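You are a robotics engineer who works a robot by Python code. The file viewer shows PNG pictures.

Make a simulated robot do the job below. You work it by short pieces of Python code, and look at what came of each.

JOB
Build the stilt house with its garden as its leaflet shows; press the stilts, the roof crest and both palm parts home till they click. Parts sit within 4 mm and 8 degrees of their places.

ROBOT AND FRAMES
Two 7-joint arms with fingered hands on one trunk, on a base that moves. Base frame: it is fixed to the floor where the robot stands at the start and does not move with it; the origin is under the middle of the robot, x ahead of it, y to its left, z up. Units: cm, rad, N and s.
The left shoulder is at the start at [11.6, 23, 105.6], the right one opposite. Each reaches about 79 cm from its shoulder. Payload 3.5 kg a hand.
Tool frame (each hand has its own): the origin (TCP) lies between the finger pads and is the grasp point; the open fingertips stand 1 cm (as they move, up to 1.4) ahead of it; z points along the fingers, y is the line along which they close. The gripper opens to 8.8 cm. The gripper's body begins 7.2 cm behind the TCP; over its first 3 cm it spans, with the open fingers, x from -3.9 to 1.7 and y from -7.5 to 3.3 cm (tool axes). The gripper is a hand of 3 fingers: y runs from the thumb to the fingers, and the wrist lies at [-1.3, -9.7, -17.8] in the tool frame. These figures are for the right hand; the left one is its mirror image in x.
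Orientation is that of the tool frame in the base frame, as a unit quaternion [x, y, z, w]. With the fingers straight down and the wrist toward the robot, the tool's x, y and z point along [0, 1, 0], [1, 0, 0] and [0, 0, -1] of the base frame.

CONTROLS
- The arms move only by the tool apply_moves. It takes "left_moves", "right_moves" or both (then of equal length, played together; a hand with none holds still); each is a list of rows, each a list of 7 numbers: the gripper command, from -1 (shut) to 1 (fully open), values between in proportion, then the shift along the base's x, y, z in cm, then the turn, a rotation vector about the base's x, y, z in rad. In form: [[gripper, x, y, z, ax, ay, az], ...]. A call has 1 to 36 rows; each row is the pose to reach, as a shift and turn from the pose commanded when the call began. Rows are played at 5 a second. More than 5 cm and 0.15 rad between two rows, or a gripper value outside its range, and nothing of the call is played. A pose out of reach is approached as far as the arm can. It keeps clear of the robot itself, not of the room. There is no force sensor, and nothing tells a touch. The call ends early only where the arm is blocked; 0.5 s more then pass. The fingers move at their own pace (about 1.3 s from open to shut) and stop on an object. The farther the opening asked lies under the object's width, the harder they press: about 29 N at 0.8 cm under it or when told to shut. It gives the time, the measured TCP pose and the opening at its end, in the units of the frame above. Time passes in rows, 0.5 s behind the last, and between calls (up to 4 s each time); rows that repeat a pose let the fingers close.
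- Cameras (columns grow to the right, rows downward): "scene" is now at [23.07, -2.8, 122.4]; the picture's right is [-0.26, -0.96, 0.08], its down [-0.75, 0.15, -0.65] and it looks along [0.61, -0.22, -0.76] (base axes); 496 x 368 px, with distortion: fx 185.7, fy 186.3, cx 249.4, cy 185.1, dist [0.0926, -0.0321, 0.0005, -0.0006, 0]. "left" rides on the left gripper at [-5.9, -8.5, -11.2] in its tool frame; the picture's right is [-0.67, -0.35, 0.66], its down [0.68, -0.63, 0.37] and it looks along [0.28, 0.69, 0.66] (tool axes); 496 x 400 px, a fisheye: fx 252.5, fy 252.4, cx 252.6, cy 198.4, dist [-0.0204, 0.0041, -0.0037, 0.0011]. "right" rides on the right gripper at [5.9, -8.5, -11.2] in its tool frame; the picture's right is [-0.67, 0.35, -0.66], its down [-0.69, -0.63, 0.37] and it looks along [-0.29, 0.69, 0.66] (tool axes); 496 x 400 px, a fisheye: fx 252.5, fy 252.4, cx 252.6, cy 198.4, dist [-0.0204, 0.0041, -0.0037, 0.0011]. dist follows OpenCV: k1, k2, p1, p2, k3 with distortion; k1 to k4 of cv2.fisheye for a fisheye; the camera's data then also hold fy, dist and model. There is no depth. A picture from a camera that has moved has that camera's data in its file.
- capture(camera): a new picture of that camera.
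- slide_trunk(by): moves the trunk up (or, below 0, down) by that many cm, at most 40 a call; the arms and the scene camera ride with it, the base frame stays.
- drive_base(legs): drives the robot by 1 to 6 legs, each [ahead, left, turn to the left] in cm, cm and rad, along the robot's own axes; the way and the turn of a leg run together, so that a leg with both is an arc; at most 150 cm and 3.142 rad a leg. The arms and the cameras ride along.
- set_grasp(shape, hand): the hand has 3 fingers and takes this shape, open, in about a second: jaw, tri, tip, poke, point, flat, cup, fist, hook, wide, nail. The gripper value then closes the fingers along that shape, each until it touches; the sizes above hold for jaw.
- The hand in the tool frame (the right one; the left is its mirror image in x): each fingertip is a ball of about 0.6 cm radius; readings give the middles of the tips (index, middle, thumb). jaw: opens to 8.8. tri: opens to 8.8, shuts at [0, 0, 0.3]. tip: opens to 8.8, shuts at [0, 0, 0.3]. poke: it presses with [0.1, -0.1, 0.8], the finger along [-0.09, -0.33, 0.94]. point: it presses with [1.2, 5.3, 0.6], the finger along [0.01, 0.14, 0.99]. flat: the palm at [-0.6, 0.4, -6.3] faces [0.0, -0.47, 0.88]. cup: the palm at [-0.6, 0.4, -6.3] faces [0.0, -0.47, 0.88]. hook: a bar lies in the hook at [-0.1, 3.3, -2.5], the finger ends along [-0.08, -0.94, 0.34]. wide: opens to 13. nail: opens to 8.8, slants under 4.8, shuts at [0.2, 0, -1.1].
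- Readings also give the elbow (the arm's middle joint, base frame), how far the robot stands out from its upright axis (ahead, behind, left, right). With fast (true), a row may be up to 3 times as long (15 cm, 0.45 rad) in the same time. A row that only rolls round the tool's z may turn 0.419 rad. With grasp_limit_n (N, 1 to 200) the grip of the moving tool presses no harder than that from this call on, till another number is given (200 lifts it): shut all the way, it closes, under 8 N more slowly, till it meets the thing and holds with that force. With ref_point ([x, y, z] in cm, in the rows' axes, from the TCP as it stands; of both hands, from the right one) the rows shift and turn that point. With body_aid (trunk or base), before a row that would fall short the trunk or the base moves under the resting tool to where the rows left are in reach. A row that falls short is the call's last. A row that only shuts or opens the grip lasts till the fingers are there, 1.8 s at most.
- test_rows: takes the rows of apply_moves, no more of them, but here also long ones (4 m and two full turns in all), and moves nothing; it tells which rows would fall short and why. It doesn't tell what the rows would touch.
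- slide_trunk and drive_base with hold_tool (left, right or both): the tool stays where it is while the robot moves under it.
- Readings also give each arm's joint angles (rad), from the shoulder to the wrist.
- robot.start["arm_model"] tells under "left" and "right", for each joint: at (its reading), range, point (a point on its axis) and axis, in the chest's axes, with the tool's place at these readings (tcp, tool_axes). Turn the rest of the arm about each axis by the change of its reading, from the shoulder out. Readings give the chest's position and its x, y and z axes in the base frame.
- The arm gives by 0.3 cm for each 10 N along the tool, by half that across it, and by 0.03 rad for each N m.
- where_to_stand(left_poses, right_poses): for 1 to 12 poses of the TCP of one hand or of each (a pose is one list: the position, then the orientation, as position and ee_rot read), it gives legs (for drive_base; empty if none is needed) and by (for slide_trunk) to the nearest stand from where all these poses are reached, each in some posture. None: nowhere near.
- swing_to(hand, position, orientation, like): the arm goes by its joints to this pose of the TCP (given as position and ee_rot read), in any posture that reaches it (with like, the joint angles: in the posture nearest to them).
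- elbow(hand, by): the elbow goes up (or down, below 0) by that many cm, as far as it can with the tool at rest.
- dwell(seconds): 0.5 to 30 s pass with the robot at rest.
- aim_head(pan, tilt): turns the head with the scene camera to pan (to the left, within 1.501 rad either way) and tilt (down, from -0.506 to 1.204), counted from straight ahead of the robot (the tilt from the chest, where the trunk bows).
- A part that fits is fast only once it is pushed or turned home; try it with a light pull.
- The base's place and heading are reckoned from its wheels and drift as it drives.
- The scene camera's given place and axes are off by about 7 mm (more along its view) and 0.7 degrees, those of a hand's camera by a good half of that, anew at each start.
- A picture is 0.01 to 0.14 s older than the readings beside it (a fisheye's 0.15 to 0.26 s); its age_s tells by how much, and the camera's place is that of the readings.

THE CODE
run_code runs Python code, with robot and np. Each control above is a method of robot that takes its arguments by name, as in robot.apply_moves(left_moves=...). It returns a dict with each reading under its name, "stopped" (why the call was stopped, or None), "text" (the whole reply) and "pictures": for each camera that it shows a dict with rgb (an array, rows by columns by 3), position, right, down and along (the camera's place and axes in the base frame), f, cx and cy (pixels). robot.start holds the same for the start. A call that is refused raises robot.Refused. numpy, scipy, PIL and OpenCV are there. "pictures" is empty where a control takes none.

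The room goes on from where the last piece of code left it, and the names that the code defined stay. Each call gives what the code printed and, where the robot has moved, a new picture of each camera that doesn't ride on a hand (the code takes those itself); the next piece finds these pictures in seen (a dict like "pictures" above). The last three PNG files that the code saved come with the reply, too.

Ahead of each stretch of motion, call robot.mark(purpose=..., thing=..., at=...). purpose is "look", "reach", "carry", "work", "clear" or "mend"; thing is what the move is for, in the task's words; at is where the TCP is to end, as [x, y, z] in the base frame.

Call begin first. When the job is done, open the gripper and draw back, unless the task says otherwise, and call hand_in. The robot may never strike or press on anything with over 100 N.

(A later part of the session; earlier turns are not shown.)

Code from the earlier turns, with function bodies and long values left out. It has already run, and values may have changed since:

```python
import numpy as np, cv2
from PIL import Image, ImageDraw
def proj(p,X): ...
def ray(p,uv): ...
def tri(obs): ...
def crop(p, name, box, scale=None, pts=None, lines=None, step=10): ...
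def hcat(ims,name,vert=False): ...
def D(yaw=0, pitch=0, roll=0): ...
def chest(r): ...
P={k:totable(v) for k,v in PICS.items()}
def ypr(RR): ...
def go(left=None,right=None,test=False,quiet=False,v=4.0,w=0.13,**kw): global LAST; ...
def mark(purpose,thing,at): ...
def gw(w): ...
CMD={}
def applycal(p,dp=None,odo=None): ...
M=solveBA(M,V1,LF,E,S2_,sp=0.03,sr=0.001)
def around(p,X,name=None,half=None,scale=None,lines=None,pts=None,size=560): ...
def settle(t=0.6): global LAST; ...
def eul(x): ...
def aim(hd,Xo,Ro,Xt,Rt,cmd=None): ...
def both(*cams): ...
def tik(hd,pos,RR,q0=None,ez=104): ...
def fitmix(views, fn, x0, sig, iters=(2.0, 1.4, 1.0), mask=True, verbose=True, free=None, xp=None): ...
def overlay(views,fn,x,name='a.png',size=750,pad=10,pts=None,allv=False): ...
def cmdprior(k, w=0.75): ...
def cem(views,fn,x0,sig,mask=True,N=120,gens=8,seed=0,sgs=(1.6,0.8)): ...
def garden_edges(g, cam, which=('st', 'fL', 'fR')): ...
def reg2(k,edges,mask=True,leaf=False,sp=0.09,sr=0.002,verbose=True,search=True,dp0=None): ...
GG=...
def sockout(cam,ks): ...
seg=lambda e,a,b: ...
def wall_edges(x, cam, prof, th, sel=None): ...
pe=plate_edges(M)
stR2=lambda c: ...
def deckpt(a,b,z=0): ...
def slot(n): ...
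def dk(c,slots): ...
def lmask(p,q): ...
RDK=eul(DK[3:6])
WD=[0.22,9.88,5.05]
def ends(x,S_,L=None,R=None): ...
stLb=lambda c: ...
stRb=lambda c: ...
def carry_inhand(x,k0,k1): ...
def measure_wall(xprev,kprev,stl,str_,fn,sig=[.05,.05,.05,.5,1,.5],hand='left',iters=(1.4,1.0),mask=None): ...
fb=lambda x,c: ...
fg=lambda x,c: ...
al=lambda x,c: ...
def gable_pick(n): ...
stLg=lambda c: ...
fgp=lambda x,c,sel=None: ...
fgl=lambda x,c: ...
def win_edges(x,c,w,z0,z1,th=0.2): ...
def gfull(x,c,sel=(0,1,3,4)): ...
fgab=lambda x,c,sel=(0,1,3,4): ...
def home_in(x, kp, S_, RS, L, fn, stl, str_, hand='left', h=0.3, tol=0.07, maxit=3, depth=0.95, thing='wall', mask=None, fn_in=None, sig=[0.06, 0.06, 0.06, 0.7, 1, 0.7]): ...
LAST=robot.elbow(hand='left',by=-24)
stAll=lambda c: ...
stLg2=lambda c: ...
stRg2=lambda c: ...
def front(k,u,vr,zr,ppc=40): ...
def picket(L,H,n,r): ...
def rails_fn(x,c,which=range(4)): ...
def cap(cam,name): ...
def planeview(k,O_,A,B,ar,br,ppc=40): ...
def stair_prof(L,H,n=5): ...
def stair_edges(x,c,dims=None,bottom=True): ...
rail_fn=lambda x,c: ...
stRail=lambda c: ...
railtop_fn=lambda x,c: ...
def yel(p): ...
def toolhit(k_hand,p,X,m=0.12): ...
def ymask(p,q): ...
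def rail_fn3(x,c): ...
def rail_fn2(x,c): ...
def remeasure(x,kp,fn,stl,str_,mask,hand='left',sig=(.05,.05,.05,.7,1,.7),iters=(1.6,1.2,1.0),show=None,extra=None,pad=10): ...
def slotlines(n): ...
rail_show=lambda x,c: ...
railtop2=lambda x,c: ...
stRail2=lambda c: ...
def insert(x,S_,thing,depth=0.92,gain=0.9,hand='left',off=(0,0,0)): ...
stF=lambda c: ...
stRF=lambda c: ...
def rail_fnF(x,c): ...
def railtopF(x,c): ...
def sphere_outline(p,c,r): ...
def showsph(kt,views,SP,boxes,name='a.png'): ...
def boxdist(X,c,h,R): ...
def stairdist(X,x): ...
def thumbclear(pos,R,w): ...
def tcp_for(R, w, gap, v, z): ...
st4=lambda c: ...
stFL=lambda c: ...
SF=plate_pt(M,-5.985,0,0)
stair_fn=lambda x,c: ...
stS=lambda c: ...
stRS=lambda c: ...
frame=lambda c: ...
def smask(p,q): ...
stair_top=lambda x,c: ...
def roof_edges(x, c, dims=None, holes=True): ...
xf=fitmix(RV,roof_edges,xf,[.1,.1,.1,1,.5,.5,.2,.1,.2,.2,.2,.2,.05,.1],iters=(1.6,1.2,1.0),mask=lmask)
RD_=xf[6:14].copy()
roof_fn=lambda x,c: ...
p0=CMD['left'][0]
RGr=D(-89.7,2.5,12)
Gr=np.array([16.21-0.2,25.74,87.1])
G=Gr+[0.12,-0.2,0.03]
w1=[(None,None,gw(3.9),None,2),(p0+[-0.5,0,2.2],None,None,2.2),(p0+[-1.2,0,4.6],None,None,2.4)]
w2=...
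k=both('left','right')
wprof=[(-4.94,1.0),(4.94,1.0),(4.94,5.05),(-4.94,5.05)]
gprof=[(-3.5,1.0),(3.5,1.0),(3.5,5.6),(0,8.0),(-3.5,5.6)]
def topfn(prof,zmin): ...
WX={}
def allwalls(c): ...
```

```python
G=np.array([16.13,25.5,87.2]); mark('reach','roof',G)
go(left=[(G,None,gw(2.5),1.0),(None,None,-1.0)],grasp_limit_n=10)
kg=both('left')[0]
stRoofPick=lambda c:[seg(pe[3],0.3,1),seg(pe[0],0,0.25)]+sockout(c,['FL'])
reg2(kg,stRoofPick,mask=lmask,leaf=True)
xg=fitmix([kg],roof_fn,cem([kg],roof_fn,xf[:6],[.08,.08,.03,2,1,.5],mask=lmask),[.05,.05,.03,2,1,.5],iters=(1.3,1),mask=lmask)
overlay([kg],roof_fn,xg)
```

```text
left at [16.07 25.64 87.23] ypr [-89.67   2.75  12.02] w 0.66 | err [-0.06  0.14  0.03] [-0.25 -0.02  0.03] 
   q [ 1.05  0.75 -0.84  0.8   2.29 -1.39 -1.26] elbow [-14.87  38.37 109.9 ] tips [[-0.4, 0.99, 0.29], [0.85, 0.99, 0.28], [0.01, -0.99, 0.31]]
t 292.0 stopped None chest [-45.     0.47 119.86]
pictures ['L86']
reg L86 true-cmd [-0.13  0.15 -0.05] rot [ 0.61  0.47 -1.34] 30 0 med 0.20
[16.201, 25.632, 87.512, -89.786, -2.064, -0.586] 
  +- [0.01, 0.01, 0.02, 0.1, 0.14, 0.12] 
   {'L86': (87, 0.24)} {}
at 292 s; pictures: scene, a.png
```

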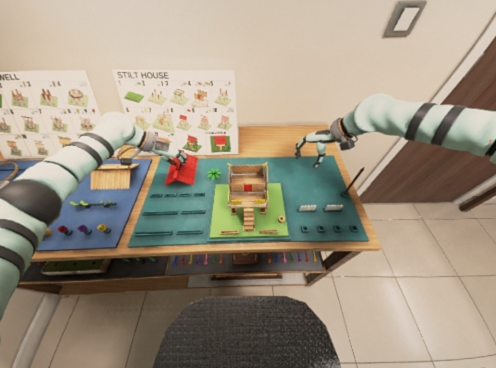

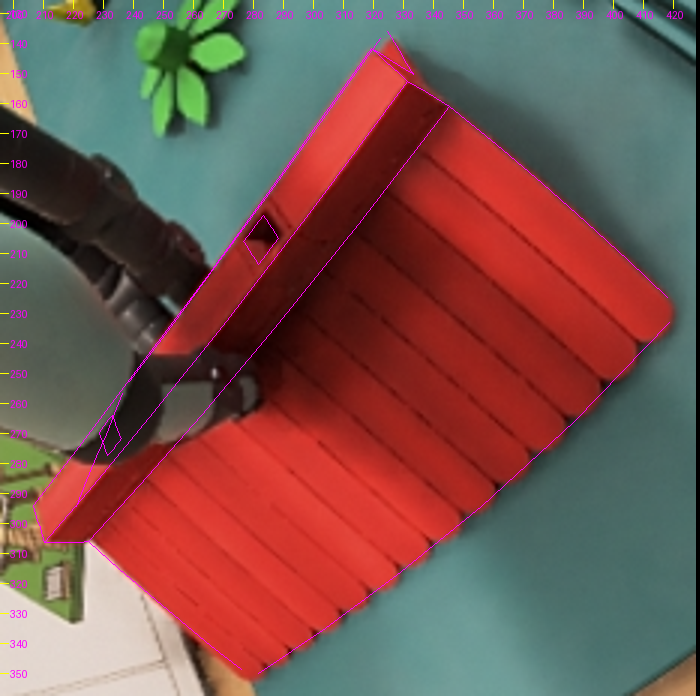

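```python
HC=deckpt(2.27,0,0); XT=np.array([HC[0],HC[1],99.35]); print(XT)
G=CMD['left'][0]; xg0=np.array([16.2,25.65,87.47,-89.7+2,-1,0])
pos,RR=aim('left',xg0[:3],eul(xg0[3:]),XT+[0,0,2.0],RDK); print(pos,ypr(RR))
wp=[(G+[-0.3,0,2.5],None,None,2.5),(np.array([13.0,25.0,95.0]),D(-70,2.5,12),None),(np.array([7.0,21.0,100.8]),D(-25,2.5,12),None),(np.array([pos[0]+0.3,14.5,102.0]),RR,None),(pos+[0,2.0,0.6],RR,None),(pos,RR,None,1.5)]
go(left=wp,test=True)
mark('carry','roof',pos-[0,0,2.0])
go(left=wp); settle(0.5); k=both('left','right')
reg2(k[1],lambda c:stR2(c)+dk(c,('pR',)),leaf=True)
Image.fromarray(P[k[0]]['rgb']).resize((992,800),Image.BICUBIC).save('b.png')
M['d'+k[0]]=cmdprior(k[0]); applycal(P[k[0]],M['d'+k[0]])
x=carry_inhand(xg,kg,k[0]); print(x)
overlay(k,roof_fn,x)
```

```text
[ 4.01 -0.07 99.35]
[  4.15  -0.15 101.08] [-1.67  1.43 11.98]
22 rows: every row is in reach
left fingertips at the last pose, as now bent (base frame): [[73.6, -26.7, 100.8], [73.5, -25.4, 101.0], [71.6, -26.5, 100.8]]
left at [  4.27  -0.14 101.1 ] ypr [-1.72  1.47 12.21] w 0.42 | err [0.11 0.01 0.02] [ 0.22 -0.05 -0.04] 
   q [ 1.6   0.49 -1.35  1.75  1.56 -2.05  2.17] elbow [ -8.95  26.29 121.25] tips [[-0.51, 0.88, 0.34], [0.86, 0.93, 0.41], [0.01, -0.99, 0.31]]
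t 297.4 stopped None chest [-45.06   0.4  119.82]
pictures ['L87', 'R87']
reg R87 true-cmd [ 0.   -0.07  0.02] rot [-1.89  1.38 -1.91] 119 18 med 0.12
[  4.14   0.16 101.42  -1.71  -0.78  -0.41]
at 298 s; pictures: scene, b.png, a.png
```

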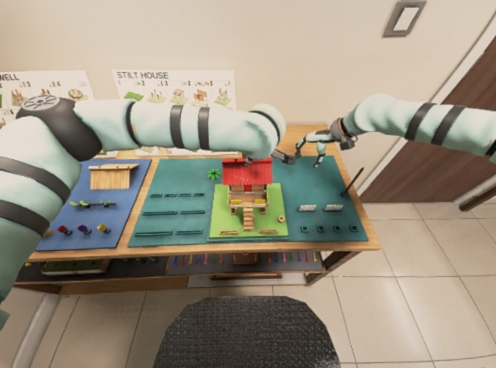

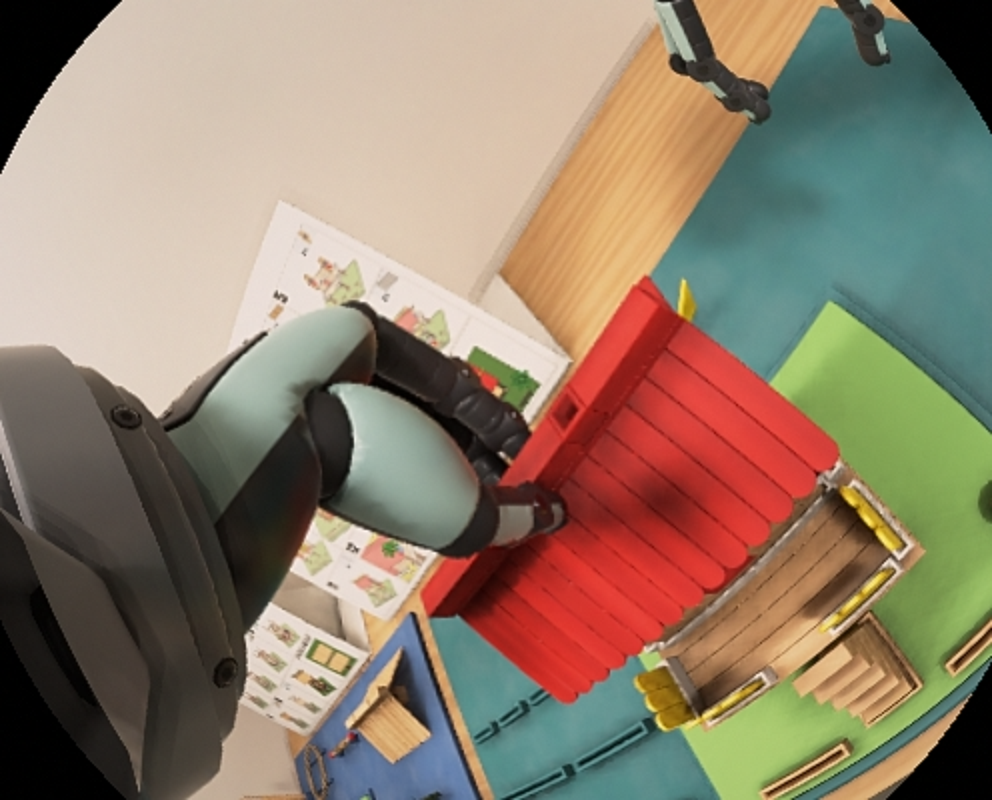

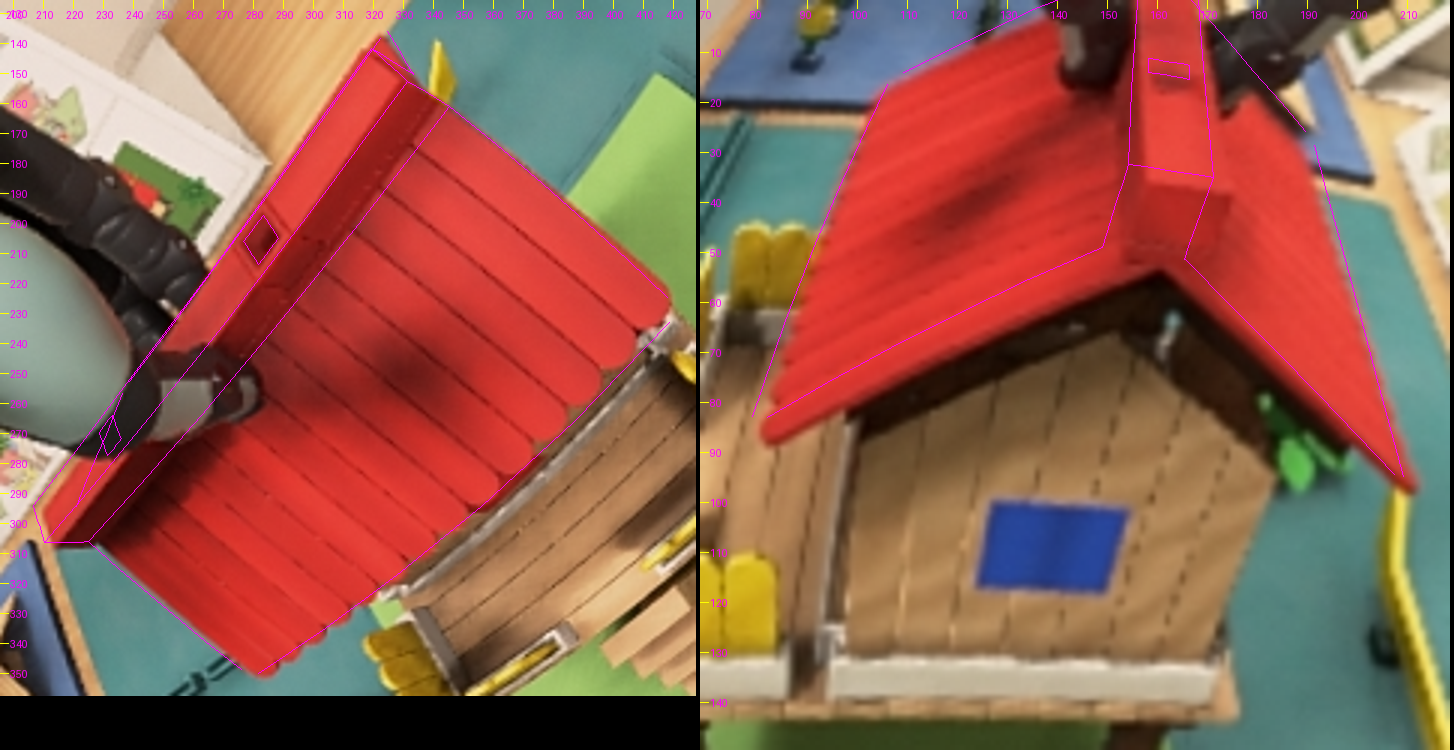

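```python
stRoof=lambda c: dk(c,('fL','fR','pL','pR'))+garden_edges(GG,c,('fL','fR'))+[seg(pe[1],0,0.5),seg(pe[0],0.85,1)]
def redfree(p,q):
    q=np.asarray(q,float); H,W=p['rgb'].shape[:2]
    if '_rd' not in p:
        a=p['rgb'].astype(float); p['_rd']=cv2.dilate(((a[...,0]>2.2*a[...,1])&(a[...,0]>2.2*a[...,2])&(a[...,0]>70)).astype(np.uint8),np.ones((5,5),np.uint8))
    i=np.clip(np.round(q[...,1]).astype(int),0,H-1); j=np.clip(np.round(q[...,0]).astype(int),0,W-1)
    return (p['_rd'][i,j]==0)&lmask(p,q)
reg2(k[0],stRoof,mask=redfree,leaf=True)
x=carry_inhand(xg,kg,k[0]); print(x)
xa=cem(k,roof_fn,x,[.1,.1,.08,1,1,.7],mask=lmask,N=150,gens=10); print(xa)
xb=fitmix(k,roof_fn,xa,[.1,.1,.1,2,2,2],iters=(1.3,1.0),mask=lmask)
overlay(k,roof_fn,xb,pad=4)
```

```text
reg L87 true-cmd [ 0.   -0.14 -0.05] rot [-0.7   1.52  0.02] 125 1 med 0.10
[  4.19  -0.09 101.39  -1.71  -0.69  -0.46]
[  4.2   -0.09 101.27   0.24  -1.08  -0.64]
[4.213, -0.053, 101.253, -0.08, -0.422, -0.996] 
  +- [0.01, 0.01, 0.01, 0.06, 0.08, 0.05] 
   {'L87': (91, 0.37), 'R87': (69, 0.19)} {}
at 298 s; pictures: a.png
```

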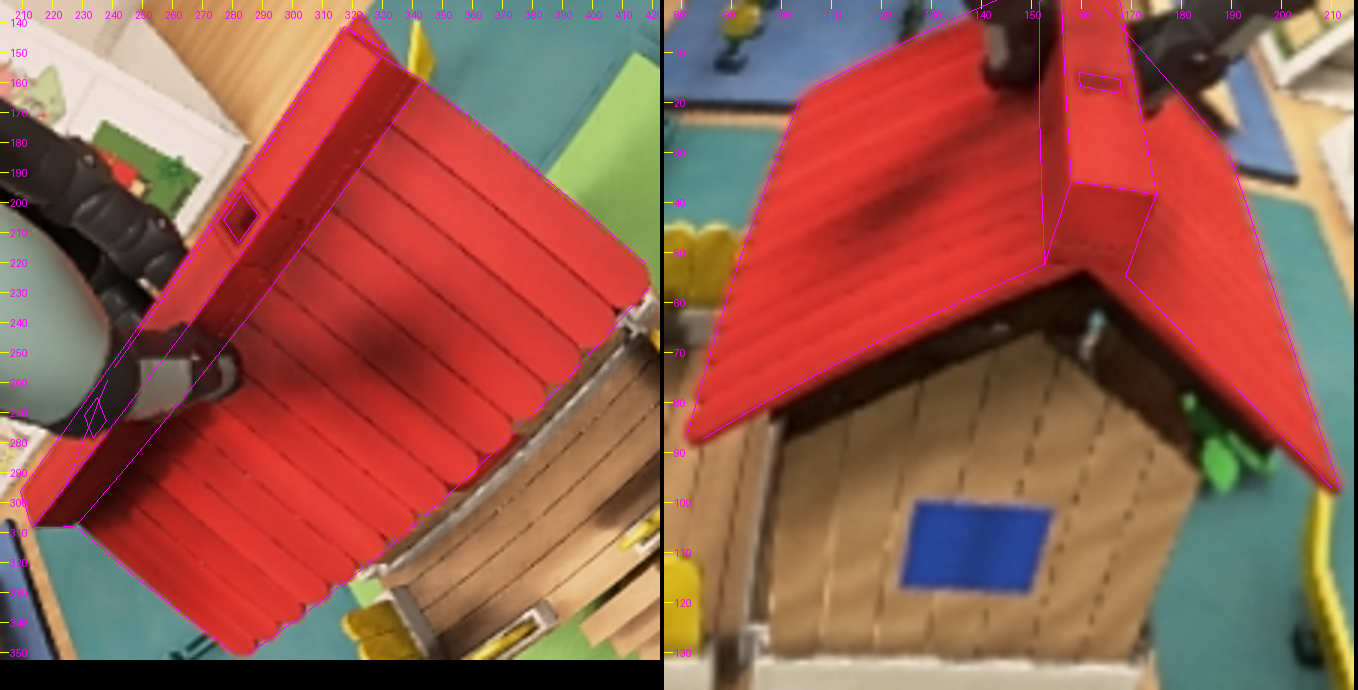

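```python
x=xb.copy(); R_=eul(x[3:]); o=R_.T@(P[k[1]]['position']-x[:3]); d=R_.T@ray(P[k[1]],(160.5,53.5)); ap=o+d*((-6.96-o[1])/d[1]); print('apex',ap)
XT[2]=98.22-ap[2]; print(XT)
pos,RR=aim('left',x[:3],eul(x[3:]),XT+[0.04,0,0.7],RDK); print(pos-CMD['left'][0],ypr(RR))
mark('carry','roof',pos-[0,0,0.7])
go(left=[(pos+[0,0,0.4],RR,None),(pos,RR,None)],quiet=True)
def remeasure2(x,kp,fn,stl,str_,mask,lm=lmask,rm=lmask,hand='left',sig=(.05,.05,.05,.7,1,.7),iters=(1.6,1.2,1.0),show=None,extra=None,pad=6,leafl=True,allv=False):
    settle(0.5); k=both('left','right')
    reg2(k[0],stl,mask=lm,leaf=leafl); reg2(k[1],str_,leaf=True,mask=rm)
    x0=carry_inhand(x,kp,k[0 if hand=='left' else 1])
    x1=fitmix(k,fn,x0,sig,iters=iters,mask=mask); print('vs carried',x1-x0)
    overlay(k,lambda x,c:(show or fn)(x,c)+(extra(c) if extra else []),x1,allv=allv,pad=pad)
    return x1,k
stRR=lambda c:stR2(c)+dk(c,('pR',))
x,k=remeasure2(x,k[0],roof_fn,stRoof,stRR,lmask,lm=redfree,rm=redfree); print(x[:3]-XT)
```

```text
apex [-0.02 -6.96 -1.3 ]
[ 4.01 -0.07 99.52]
[-0.16 -0.02 -1.04] [-1.27  0.9  12.99]
pictures ['L88', 'R88']
reg L88 true-cmd [-0.04 -0.05 -0.02] rot [-0.22  2.49 -1.21] 123 1 med 0.11
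reg R88 true-cmd [ 0.   -0.07  0.02] rot [-1.83  1.44 -1.87] 120 18 med 0.13
[4.006, 0.021, 100.241, 0.187, 0.179, -0.264] 
  +- [0.01, 0.01, 0.01, 0.05, 0.09, 0.06] 
   {'L88': (88, 0.29), 'R88': (74, 0.25)} {}
vs carried [-0.01  0.   -0.   -0.11  0.01 -0.22]
[-0.    0.09  0.72]
at 299 s; pictures: scene, a.png
```

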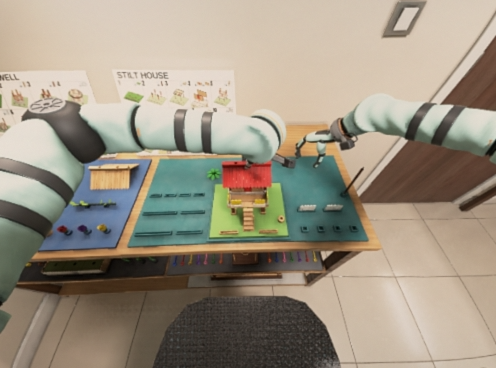

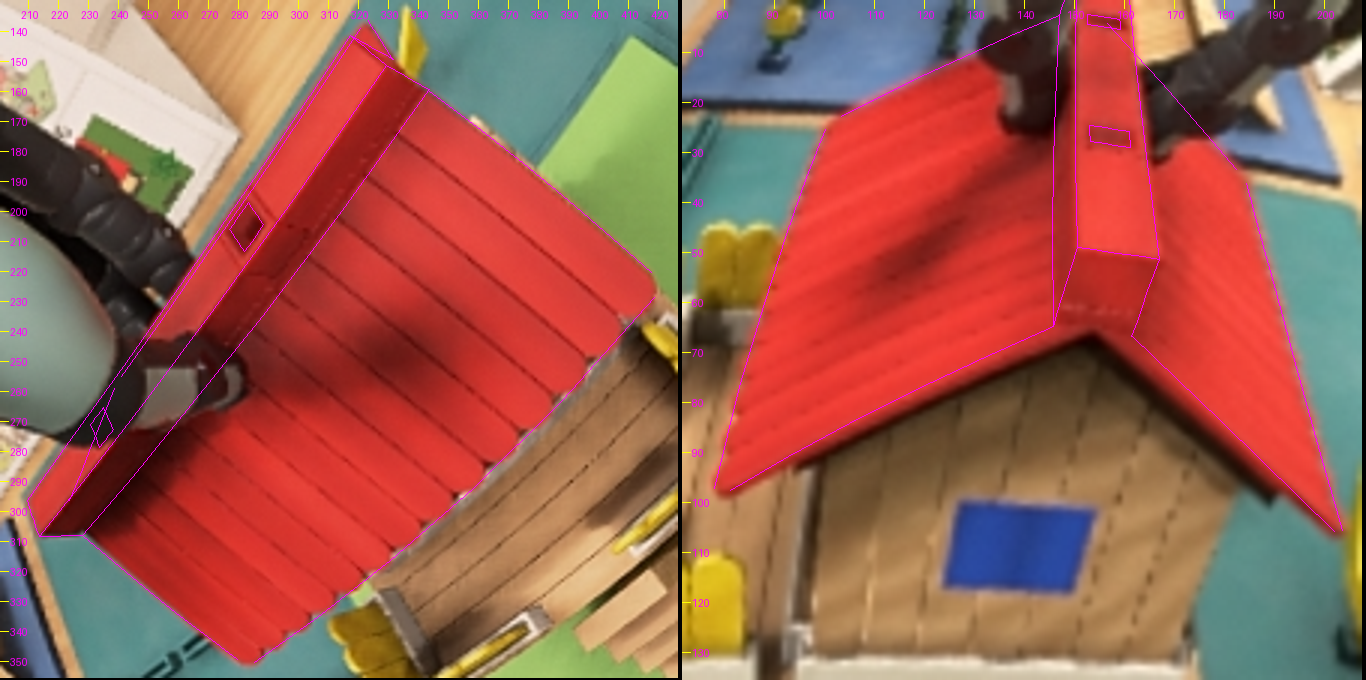

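```python
def gam(p,g=0.55):
    q=dict(p); q['rgb']=(255*(p['rgb']/255.)**g).astype(np.uint8); return q
hcat([crop(gam(P['R87']),None,(140,40,220,120),9),crop(gam(P['R88']),None,(130,45,210,125),9)],'a.png')
hcat([crop(gam(P['R87']),None,(80,40,160,120),9),crop(gam(P['R88']),None,(75,45,155,125),9)],'b.png')
```

```text
at 299 s; pictures: a.png, b.png
```

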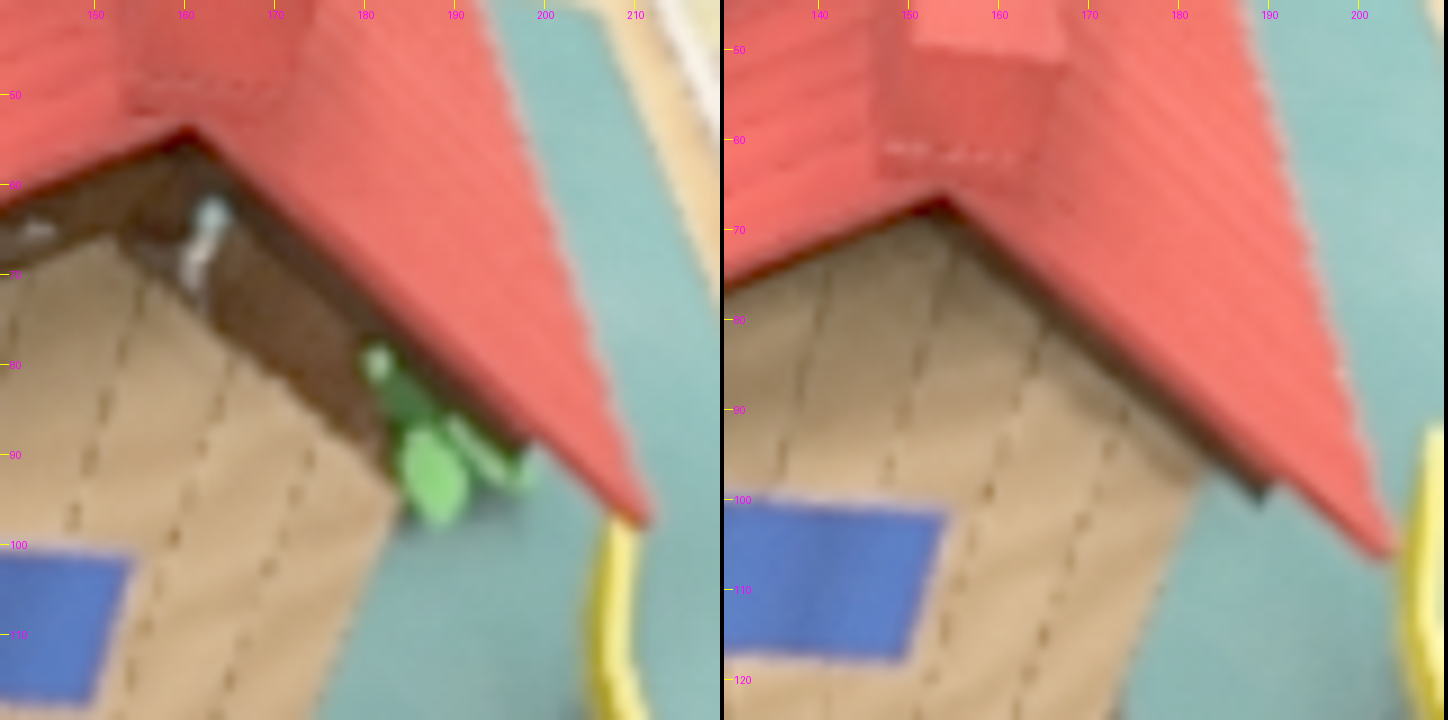

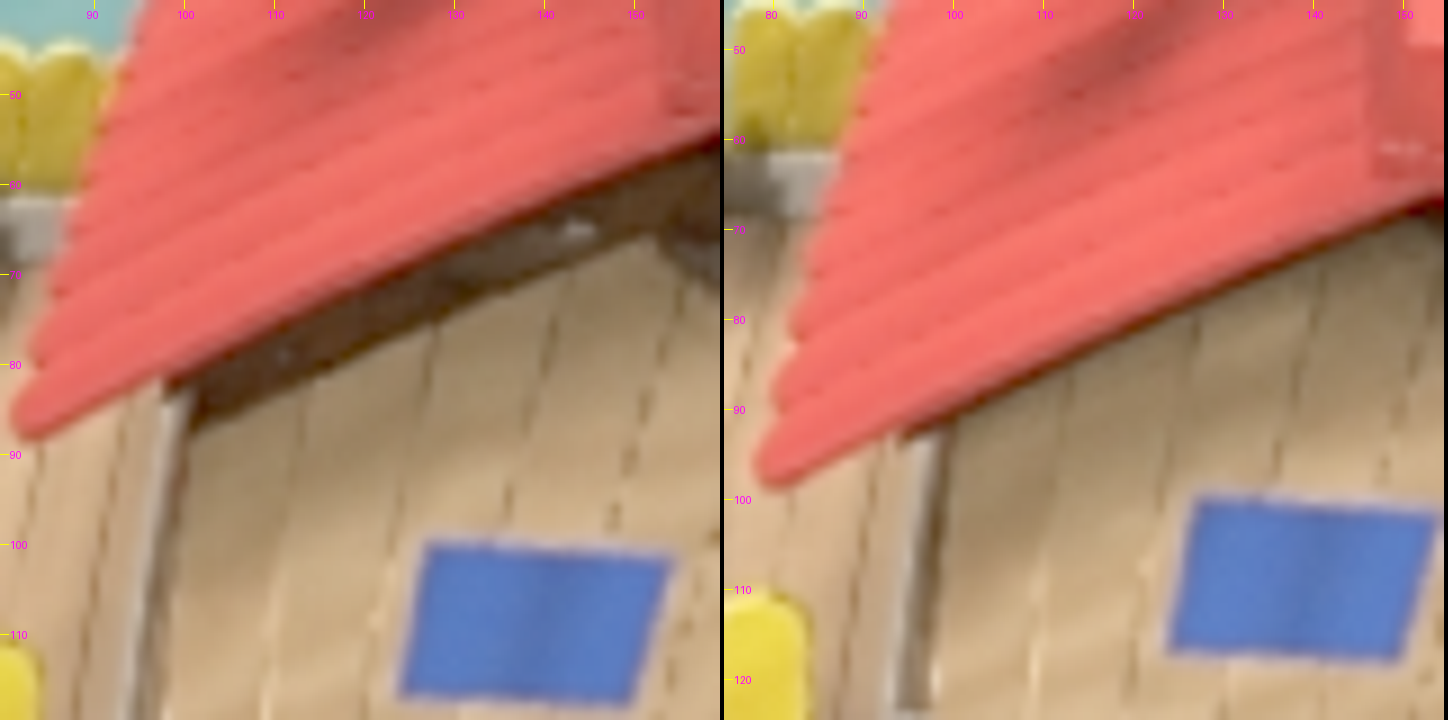

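```python
pos=CMD['left'][0]+[0.0,-0.07,0]
mark('carry','roof',pos-[0,0,0.72])
go(left=[(pos-[0,0,0.1],None,None),(pos-[0,0,0.4],None,None),(pos-[0,0,0.74],None,None)],quiet=True)
x,k=remeasure2(x,k[0],roof_fn,stRoof,stRR,lmask,lm=redfree,rm=redfree,sig=(.05,.05,.2,.7,1,2),iters=(2.5,1.5,1)); print(x[:3]-XT)
hcat([crop(gam(P[k[1]]),None,(65,20,215,150),6)],'b.png')
```

```text
pictures ['L89', 'R89']
reg L89 true-cmd [-0.02  0.04  0.02] rot [ 1.01  3.45 -1.39] 122 1 med 0.11
reg R89 true-cmd [-0.01 -0.07  0.02] rot [-1.72  1.23 -1.86] 121 18 med 0.13
[4.04, 0.053, 99.545, 0.272, 0.175, -0.266] 
  +- [0.01, 0.01, 0.01, 0.05, 0.09, 0.06] 
   {'L89': (87, 0.29), 'R89': (84, 0.22)} {}
vs carried [ 0.02  0.01 -0.    0.09  0.03  0.01]
[0.03 0.13 0.03]
at 301 s; pictures: scene, a.png, b.png
```

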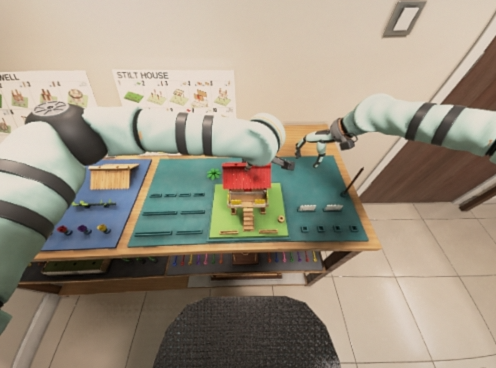

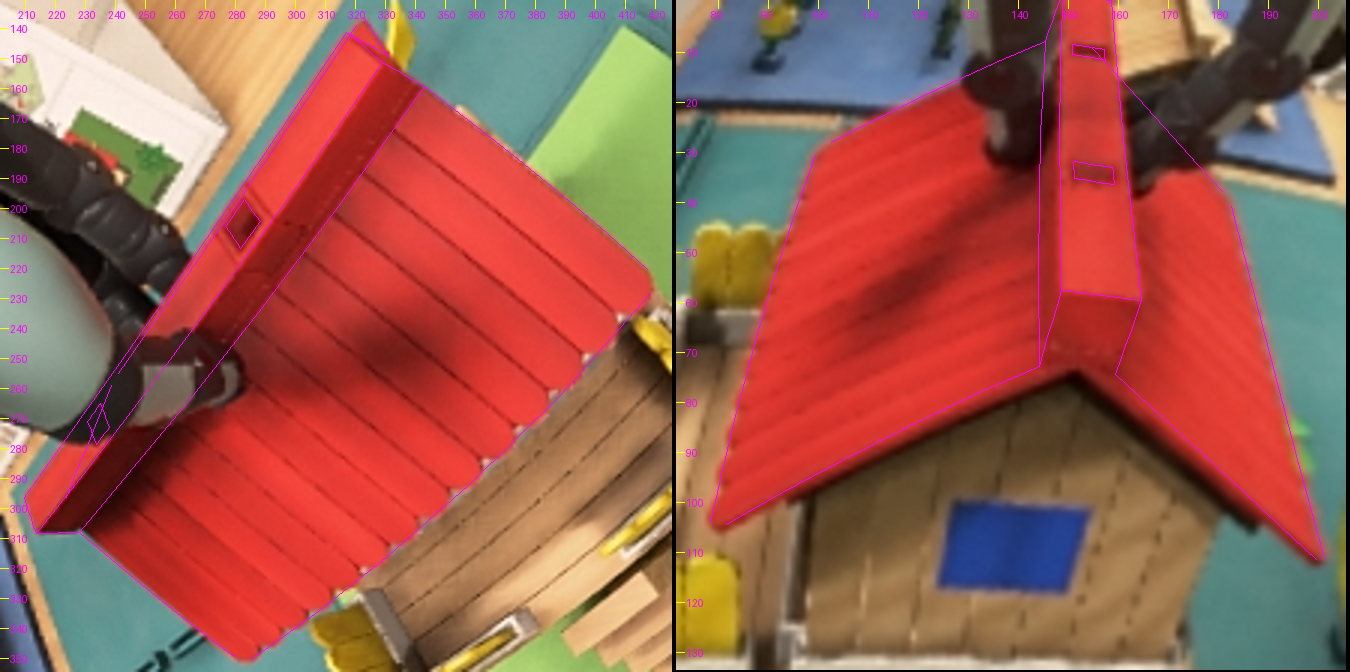

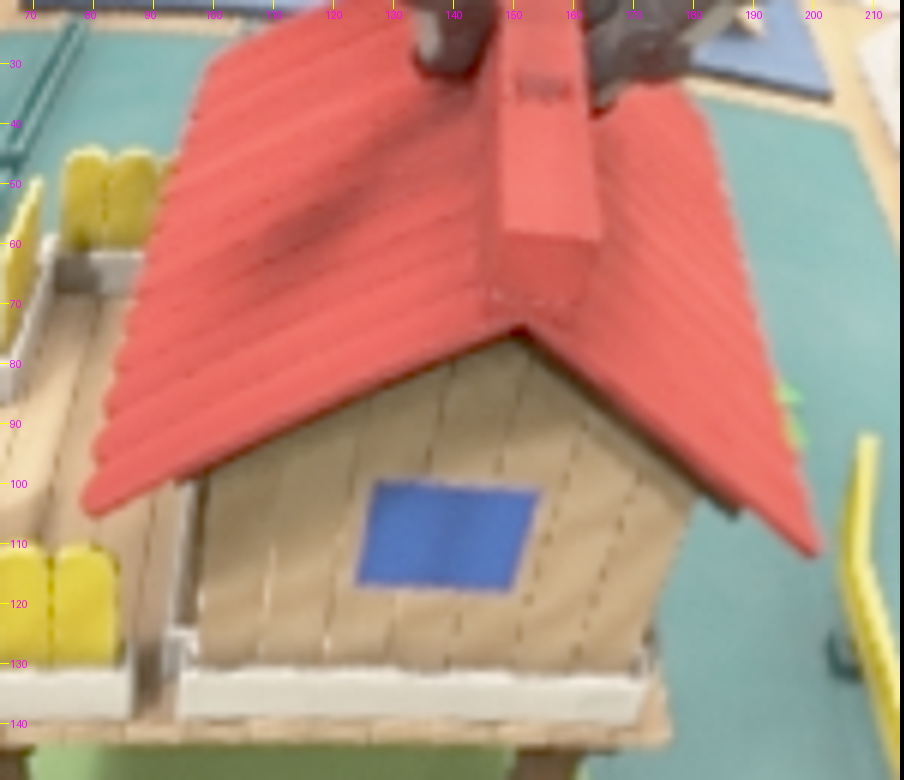

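```python
Xc=np.array([[17.5,-9,82.5],[17.5,8,82.5],[17.5,-9,87],[17.5,8,87]])
sel=[]
for kk,p in P.items():
    if ((Xc-p['position'])@p['along']).min()<2: continue
    q=proj(p,Xc); yel(p); m=np.zeros(p['_y'].shape,np.uint8); cv2.fillConvexPoly(m,cv2.convexHull(q.astype(np.int32)),1); m=cv2.dilate(m,np.ones((9,9),np.uint8))
    n=int((p['_y']&(m>0)).sum())
    if n>150: sel.append((n,kk,np.round(p['position'],0).tolist(),'d'+kk in M))
sel.sort(reverse=True); seen_=[]
for s in sel:
    if any(np.linalg.norm(np.array(s[2])-np.array(t))<3 for t in seen_): continue
    seen_.append(s[2]); print(s)
```

```text
(1963, 'L83', [-16.0, 9.0, 97.0], True)
(843, 'R12', [1.0, -4.0, 100.0], True)
(702, 'R6', [1.0, -4.0, 103.0], True)
(596, 'R33', [-9.0, -14.0, 101.0], True)
(543, 'L64', [-5.0, 10.0, 95.0], True)
(492, 'R41', [-5.0, 6.0, 103.0], True)
(457, 'R27', [2.0, -15.0, 102.0], True)
(397, 'R22', [-9.0, -4.0, 101.0], True)
(397, 'L68', [-4.0, 15.0, 95.0], True)
(392, 'L38', [-6.0, 20.0, 106.0], False)
(380, 'L45', [-8.0, -5.0, 108.0], True)
(371, 'L61', [-1.0, 4.0, 108.0], True)
(340, 'L55', [-2.0, 15.0, 107.0], True)
(286, 'L53', [-1.0, 16.0, 110.0], True)
(276, 'R61', [1.0, -22.0, 108.0], True)
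(269, 'L71', [-9.0, 16.0, 102.0], True)
(252, 'L48g', [-11.0, 24.0, 98.0], False)
(191, 'L43', [-18.0, 24.0, 102.0], True)
(174, 'L57g', [-19.0, 13.0, 100.0], True)
(171, 'L44', [-18.0, 24.0, 98.0], True)
(169, 'L5', [-8.0, 34.0, 109.0], True)
at 301 s; pictures: none, as the robot has not moved
```

```python
ims=[planeview(kk,[17.5,0,90],[0,-1,0],[0,0,-1],(-10,10),(0,9),50) for kk in('R12','R6','R27','R41')]
hcat(ims,'a.png',True)
hcat([around(P[kk],Xc,size=750) for kk in('R12','R61')],'b.png')
```

```text
at 301 s; pictures: a.png, b.png
```

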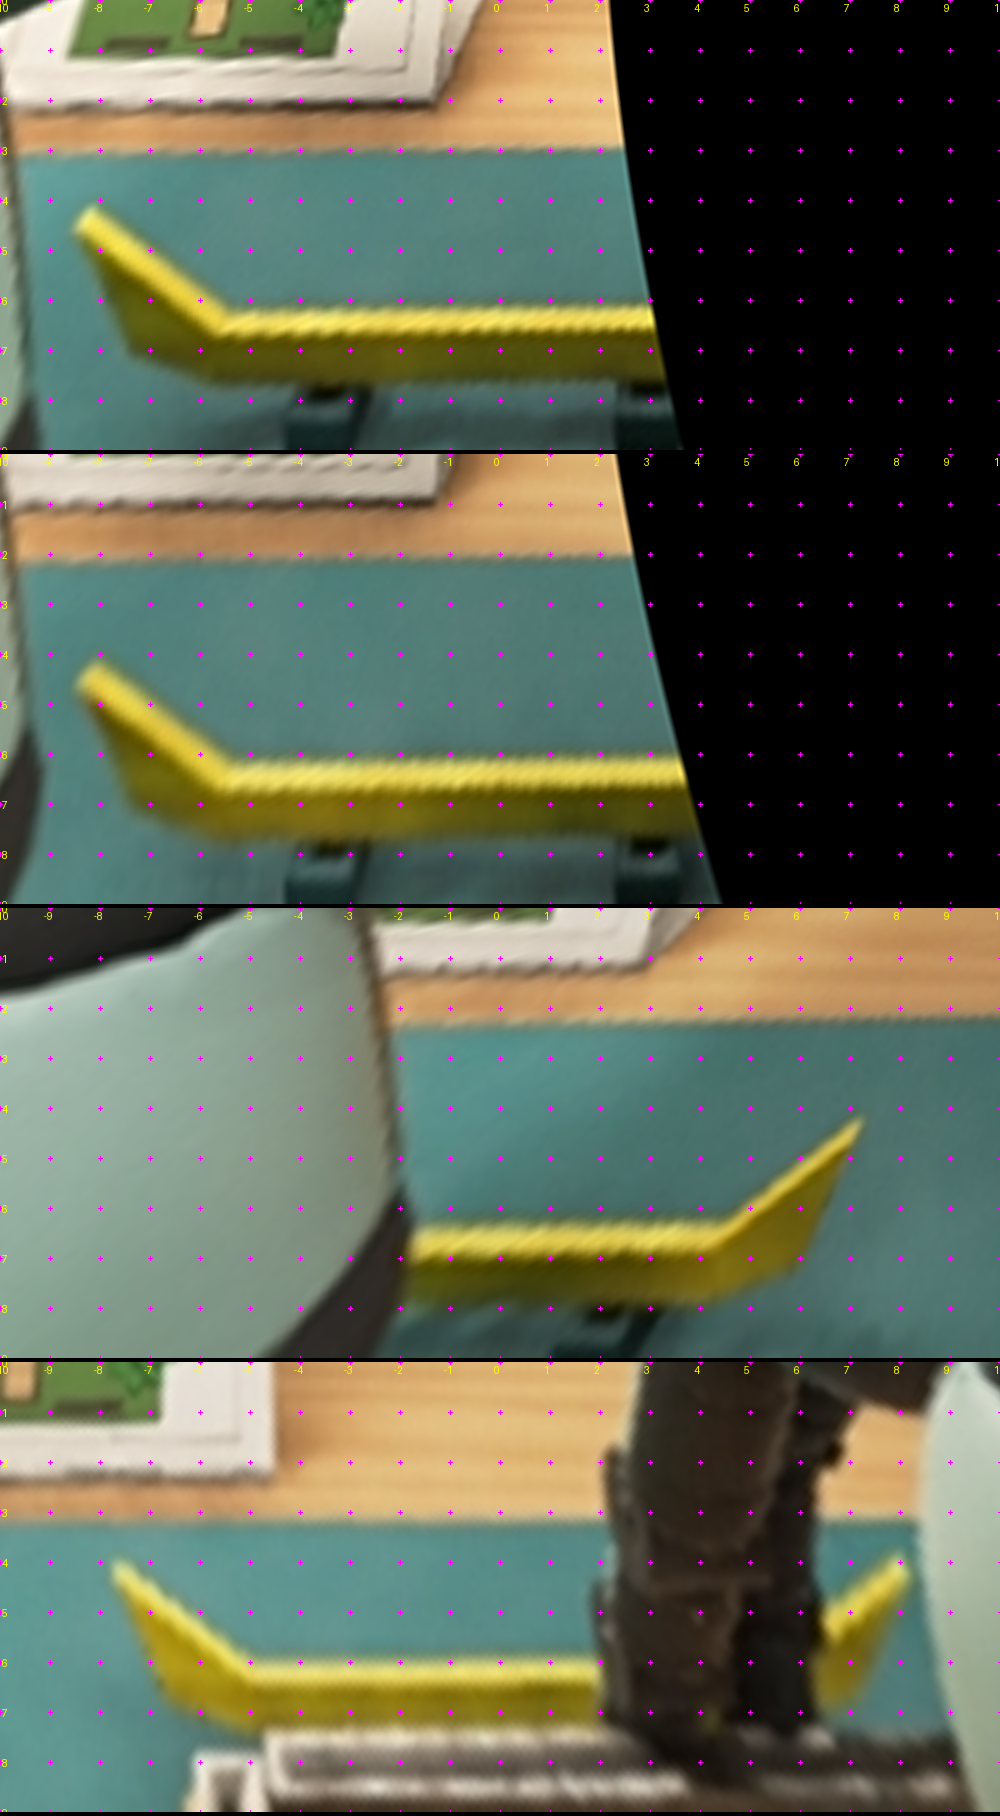

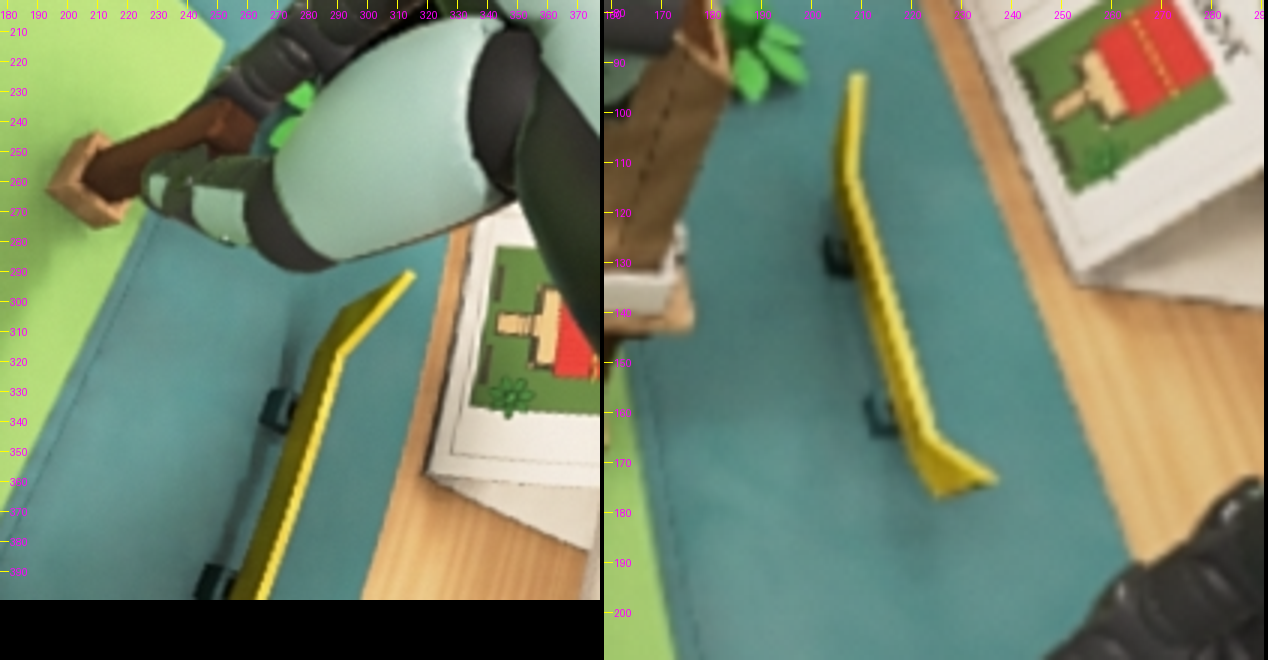

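```python
print(tri([(P['R12'],(313.5,290.5)),(P['R61'],(209,92))]))
print(tri([(P['R12'],(290.5,317)),(P['R61'],(208.3,112))]))
def crest_prof(d):
    b1,b2,z2,b3,z3,b4,h=d[:7]; return [(-b1,0),(b1,0),(b2,z2),(b3,z3),(b4,h),(-b4,h),(-b3,z3),(-b2,z2)]
crest_all=lambda x,c:wall_edges(x[:6],c,crest_prof(x[6:13]),x[13])
CV=['R12','R6','R27','R41','R61','L85','L64']
x0=np.array([16.2,0.05,83.75,0,0,0,5.2,6.7,0.55,7.6,3.1,5.1,1.0,0.35])
xa=cem(CV,crest_all,x0,[.25,.15,.2,1,1,.1,.15,.15,.1,.15,.15,.15,.1,.05],mask=ymask,N=250,gens=14); print(xa)
xcr=fitmix(CV,crest_all,xa,[.1,.1,.1,1,2,.5,.15,.15,.1,.15,.15,.15,.1,.05],iters=(1.6,1.2,1.0),mask=ymask)
overlay(['R12','R61'],crest_all,xcr,pad=4); overlay(['R27','L85'],crest_all,xcr,'b.png',pad=4)
```

```text
(array([16.49,  7.65, 86.49]), [array([ 1.1, -0.3]), array([-0.4,  0.5])])
(array([16.62,  5.12, 84.47]), [array([ 1.5, -0.2]), array([-0.7,  0.7])])
[16.48 -0.05 83.67  0.16  0.01 -0.01  5.21  6.63  0.55  7.68  2.96  5.23  0.88  0.25]
[16.432, 0.019, 83.619, 0.433, -0.333, 0.369, 5.086, 6.591, 0.511, 7.634, 2.906, 5.036, 0.897, 0.043] 
  +- [0.02, 0.03, 0.03, 0.18, 0.7, 0.24, 0.08, 0.03, 0.04, 0.04, 0.05, 0.03, 0.02, 0.01] 
   {'R12': (38, 0.55), 'R6': (39, 0.47), 'R27': (28, 0.2), 'R41': (42, 0.19), 'R61': (67, 0.28), 'L85': (45, 0.23), 'L64': (45, 0.17)} {}
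at 301 s; pictures: a.png, b.png
```

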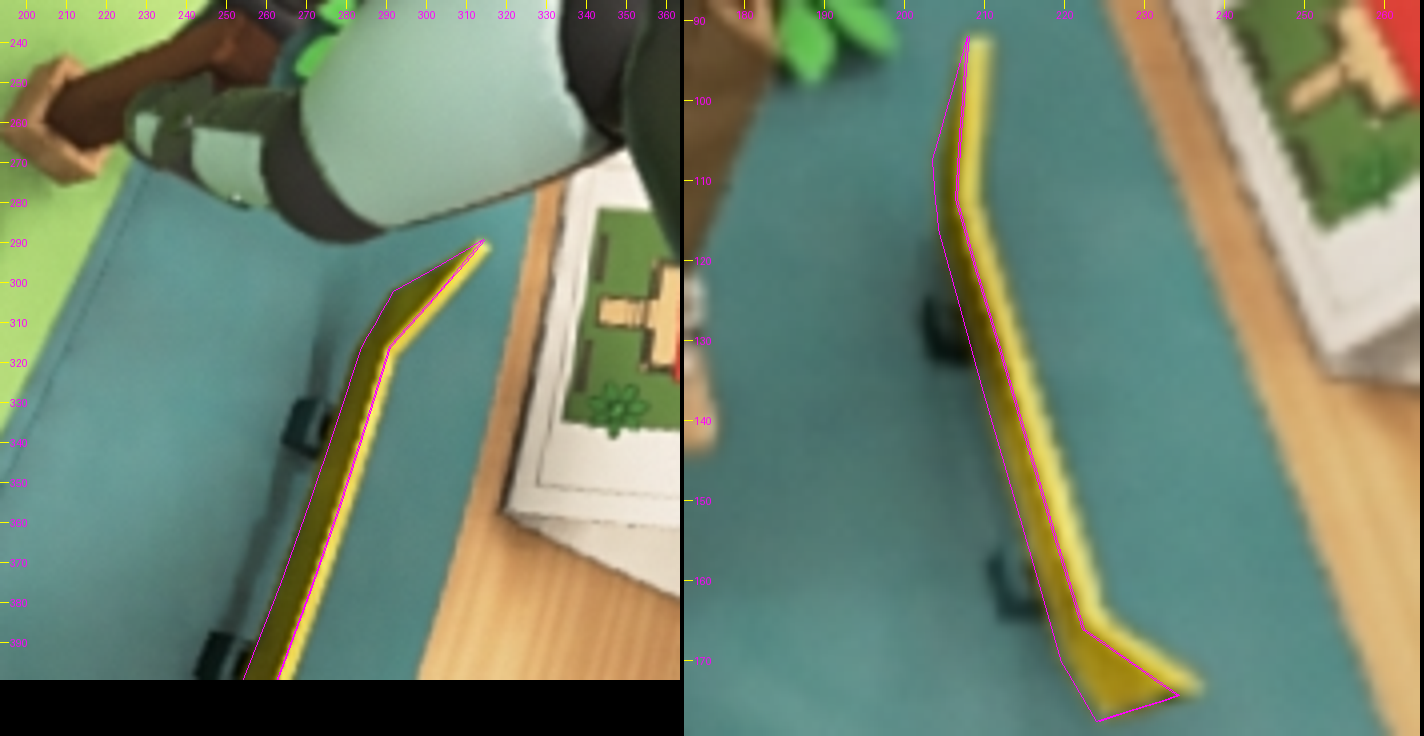

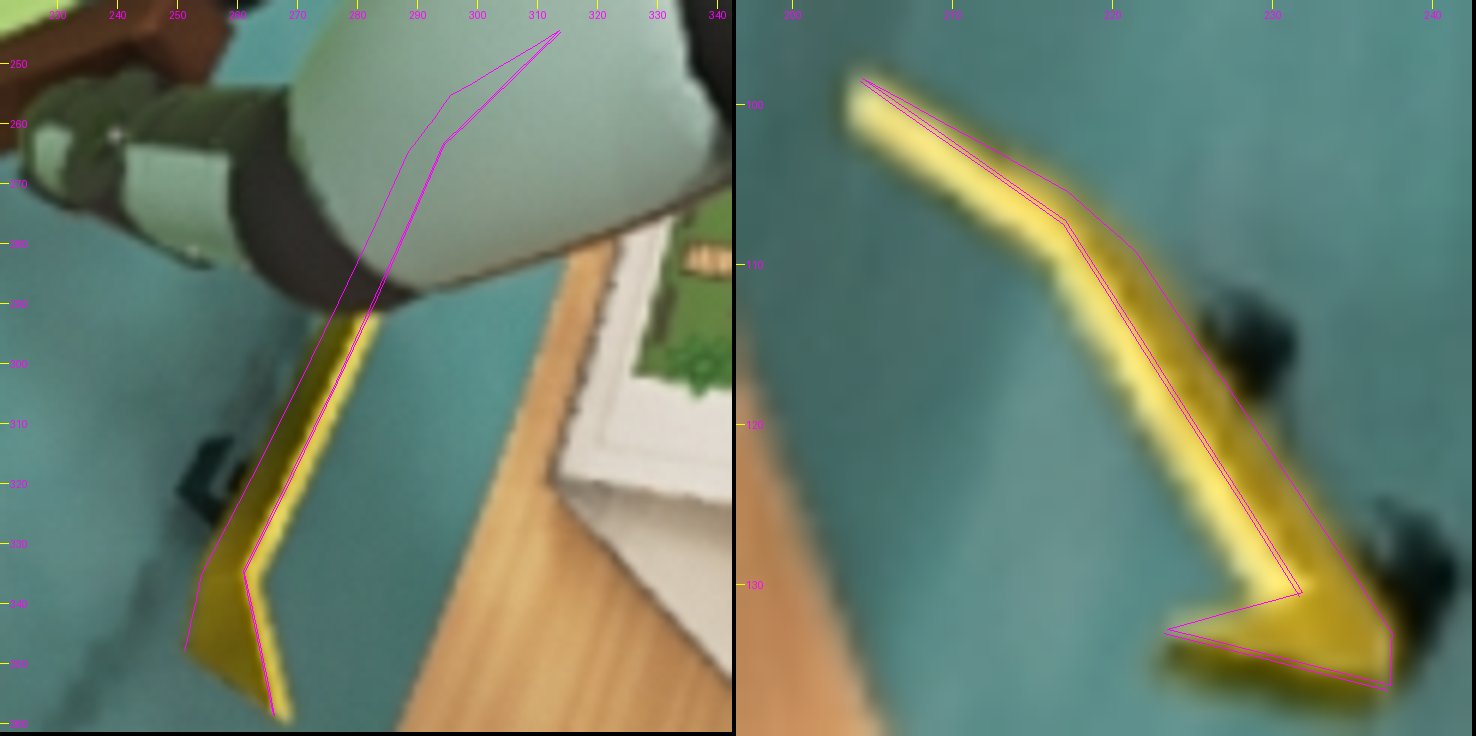

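```python
x0=xcr.copy(); x0[0]=16.6; x0[13]=0.38
xcr=fitmix(CV,crest_all,x0,[.05,.05,.05,1,2,.5,.1,.1,.1,.1,.1,.1,.05,.03],iters=(1.1,1.0),mask=ymask)
overlay(['R12','R61'],crest_all,xcr,pad=4)
cp,cR=chest(LAST)
for pit,ro in((-8,-30),(-10,-20),(-12,-15),(-15,-10),(-5,-35),(0,-40)):
    tik('right',np.array([16.6,0.0,84.4]),D(0,pit,-ro),ez=112)
    tik('right',np.array([4.0,0.0,100.6]),D(0,3,-ro),ez=112)
```

```text
[16.641, 0.027, 83.616, 0.198, -1.674, 0.266, 5.055, 6.594, 0.528, 7.594, 2.944, 5.039, 0.942, 0.45] 
  +- [0.02, 0.02, 0.02, 0.16, 0.6, 0.2, 0.07, 0.03, 0.04, 0.03, 0.04, 0.03, 0.02, 0.01] 
   {'R12': (39, 0.69), 'R6': (38, 0.35), 'R27': (28, 0.15), 'R41': (42, 0.18), 'R61': (59, 0.25), 'L85': (44, 0.18), 'L64': (43, 0.16)} {}
right [16.6  0.  84.4] [ 0. -8. 30.] [ 1.33  0.46 -1.53  1.    1.45 -0.55  1.32] 0.0 0.00 elbow [-10.88 -27.1  112.  ] reach 54.3
right [  4.    0.  100.6] [ 0.  3. 30.] [ 1.15  0.78 -1.04  2.02  1.03 -1.34  2.04] 0.0 0.00 elbow [-14.41 -37.45 112.  ] reach 36.2
right [16.6  0.  84.4] [  0. -10.  20.] [ 1.34  0.38 -1.46  0.92  1.45 -0.8   1.31] 0.0 0.00 elbow [-10.64 -24.77 112.01] reach 55.1
right [  4.    0.  100.6] [ 0.  3. 20.] [ 1.19  0.69 -1.03  1.99  1.14 -1.6   2.04] 0.0 0.00 elbow [-13.12 -34.9  112.  ] reach 36.9
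right [16.6  0.  84.4] [  0. -12.  15.] [ 1.36  0.32 -1.42  0.84  1.49 -0.93  1.26] 0.0 0.00 elbow [-10.58 -22.93 112.01] reach 56.0
right [  4.    0.  100.6] [ 0.  3. 15.] [ 1.21  0.65 -1.02  1.96  1.19 -1.73  2.05] 0.0 0.00 elbow [-12.54 -33.49 112.01] reach 37.5
right [16.6  0.  84.4] [  0. -15.  10.] [ 1.38  0.24 -1.38  0.69  1.56 -1.06  1.17] 0.0 0.00 elbow [-10.72 -20.19 112.02] reach 57.2
right [  4.    0.  100.6] [-0.  3. 10.] [ 1.23  0.6  -1.02  1.93  1.24 -1.86  2.06] 0.0 0.00 elbow [-12.02 -32.03 112.01] reach 38.1
right [16.6  0.  84.4] [ 0. -5. 35.] [ 1.32  0.49 -1.59  1.05  1.33 -0.39  1.41] 0.0 0.00 elbow [-11.06 -28.22 111.98] reach 53.7
right [  4.    0.  100.6] [-0.  3. 35.] [ 1.13  0.82 -1.06  2.03  0.97 -1.2   2.05] 0.0 0.00 elbow [-15.08 -38.56 111.99] reach 36.0
right [16.6  0.  84.4] [ 0. -0. 40.] [ 1.31  0.52 -1.67  1.09  0.83 -0.2   1.85] 0.0 0.00 elbow [-11.28 -29.13 111.86] reach 53.2
right [  4.    0.  100.6] [-0.  3. 40.] [ 1.11  0.85 -1.08  2.03  0.9  -1.07  2.07] 0.0 0.00 elbow [-15.72 -39.54 111.99] reach 35.9
at 301 s; pictures: a.png
```

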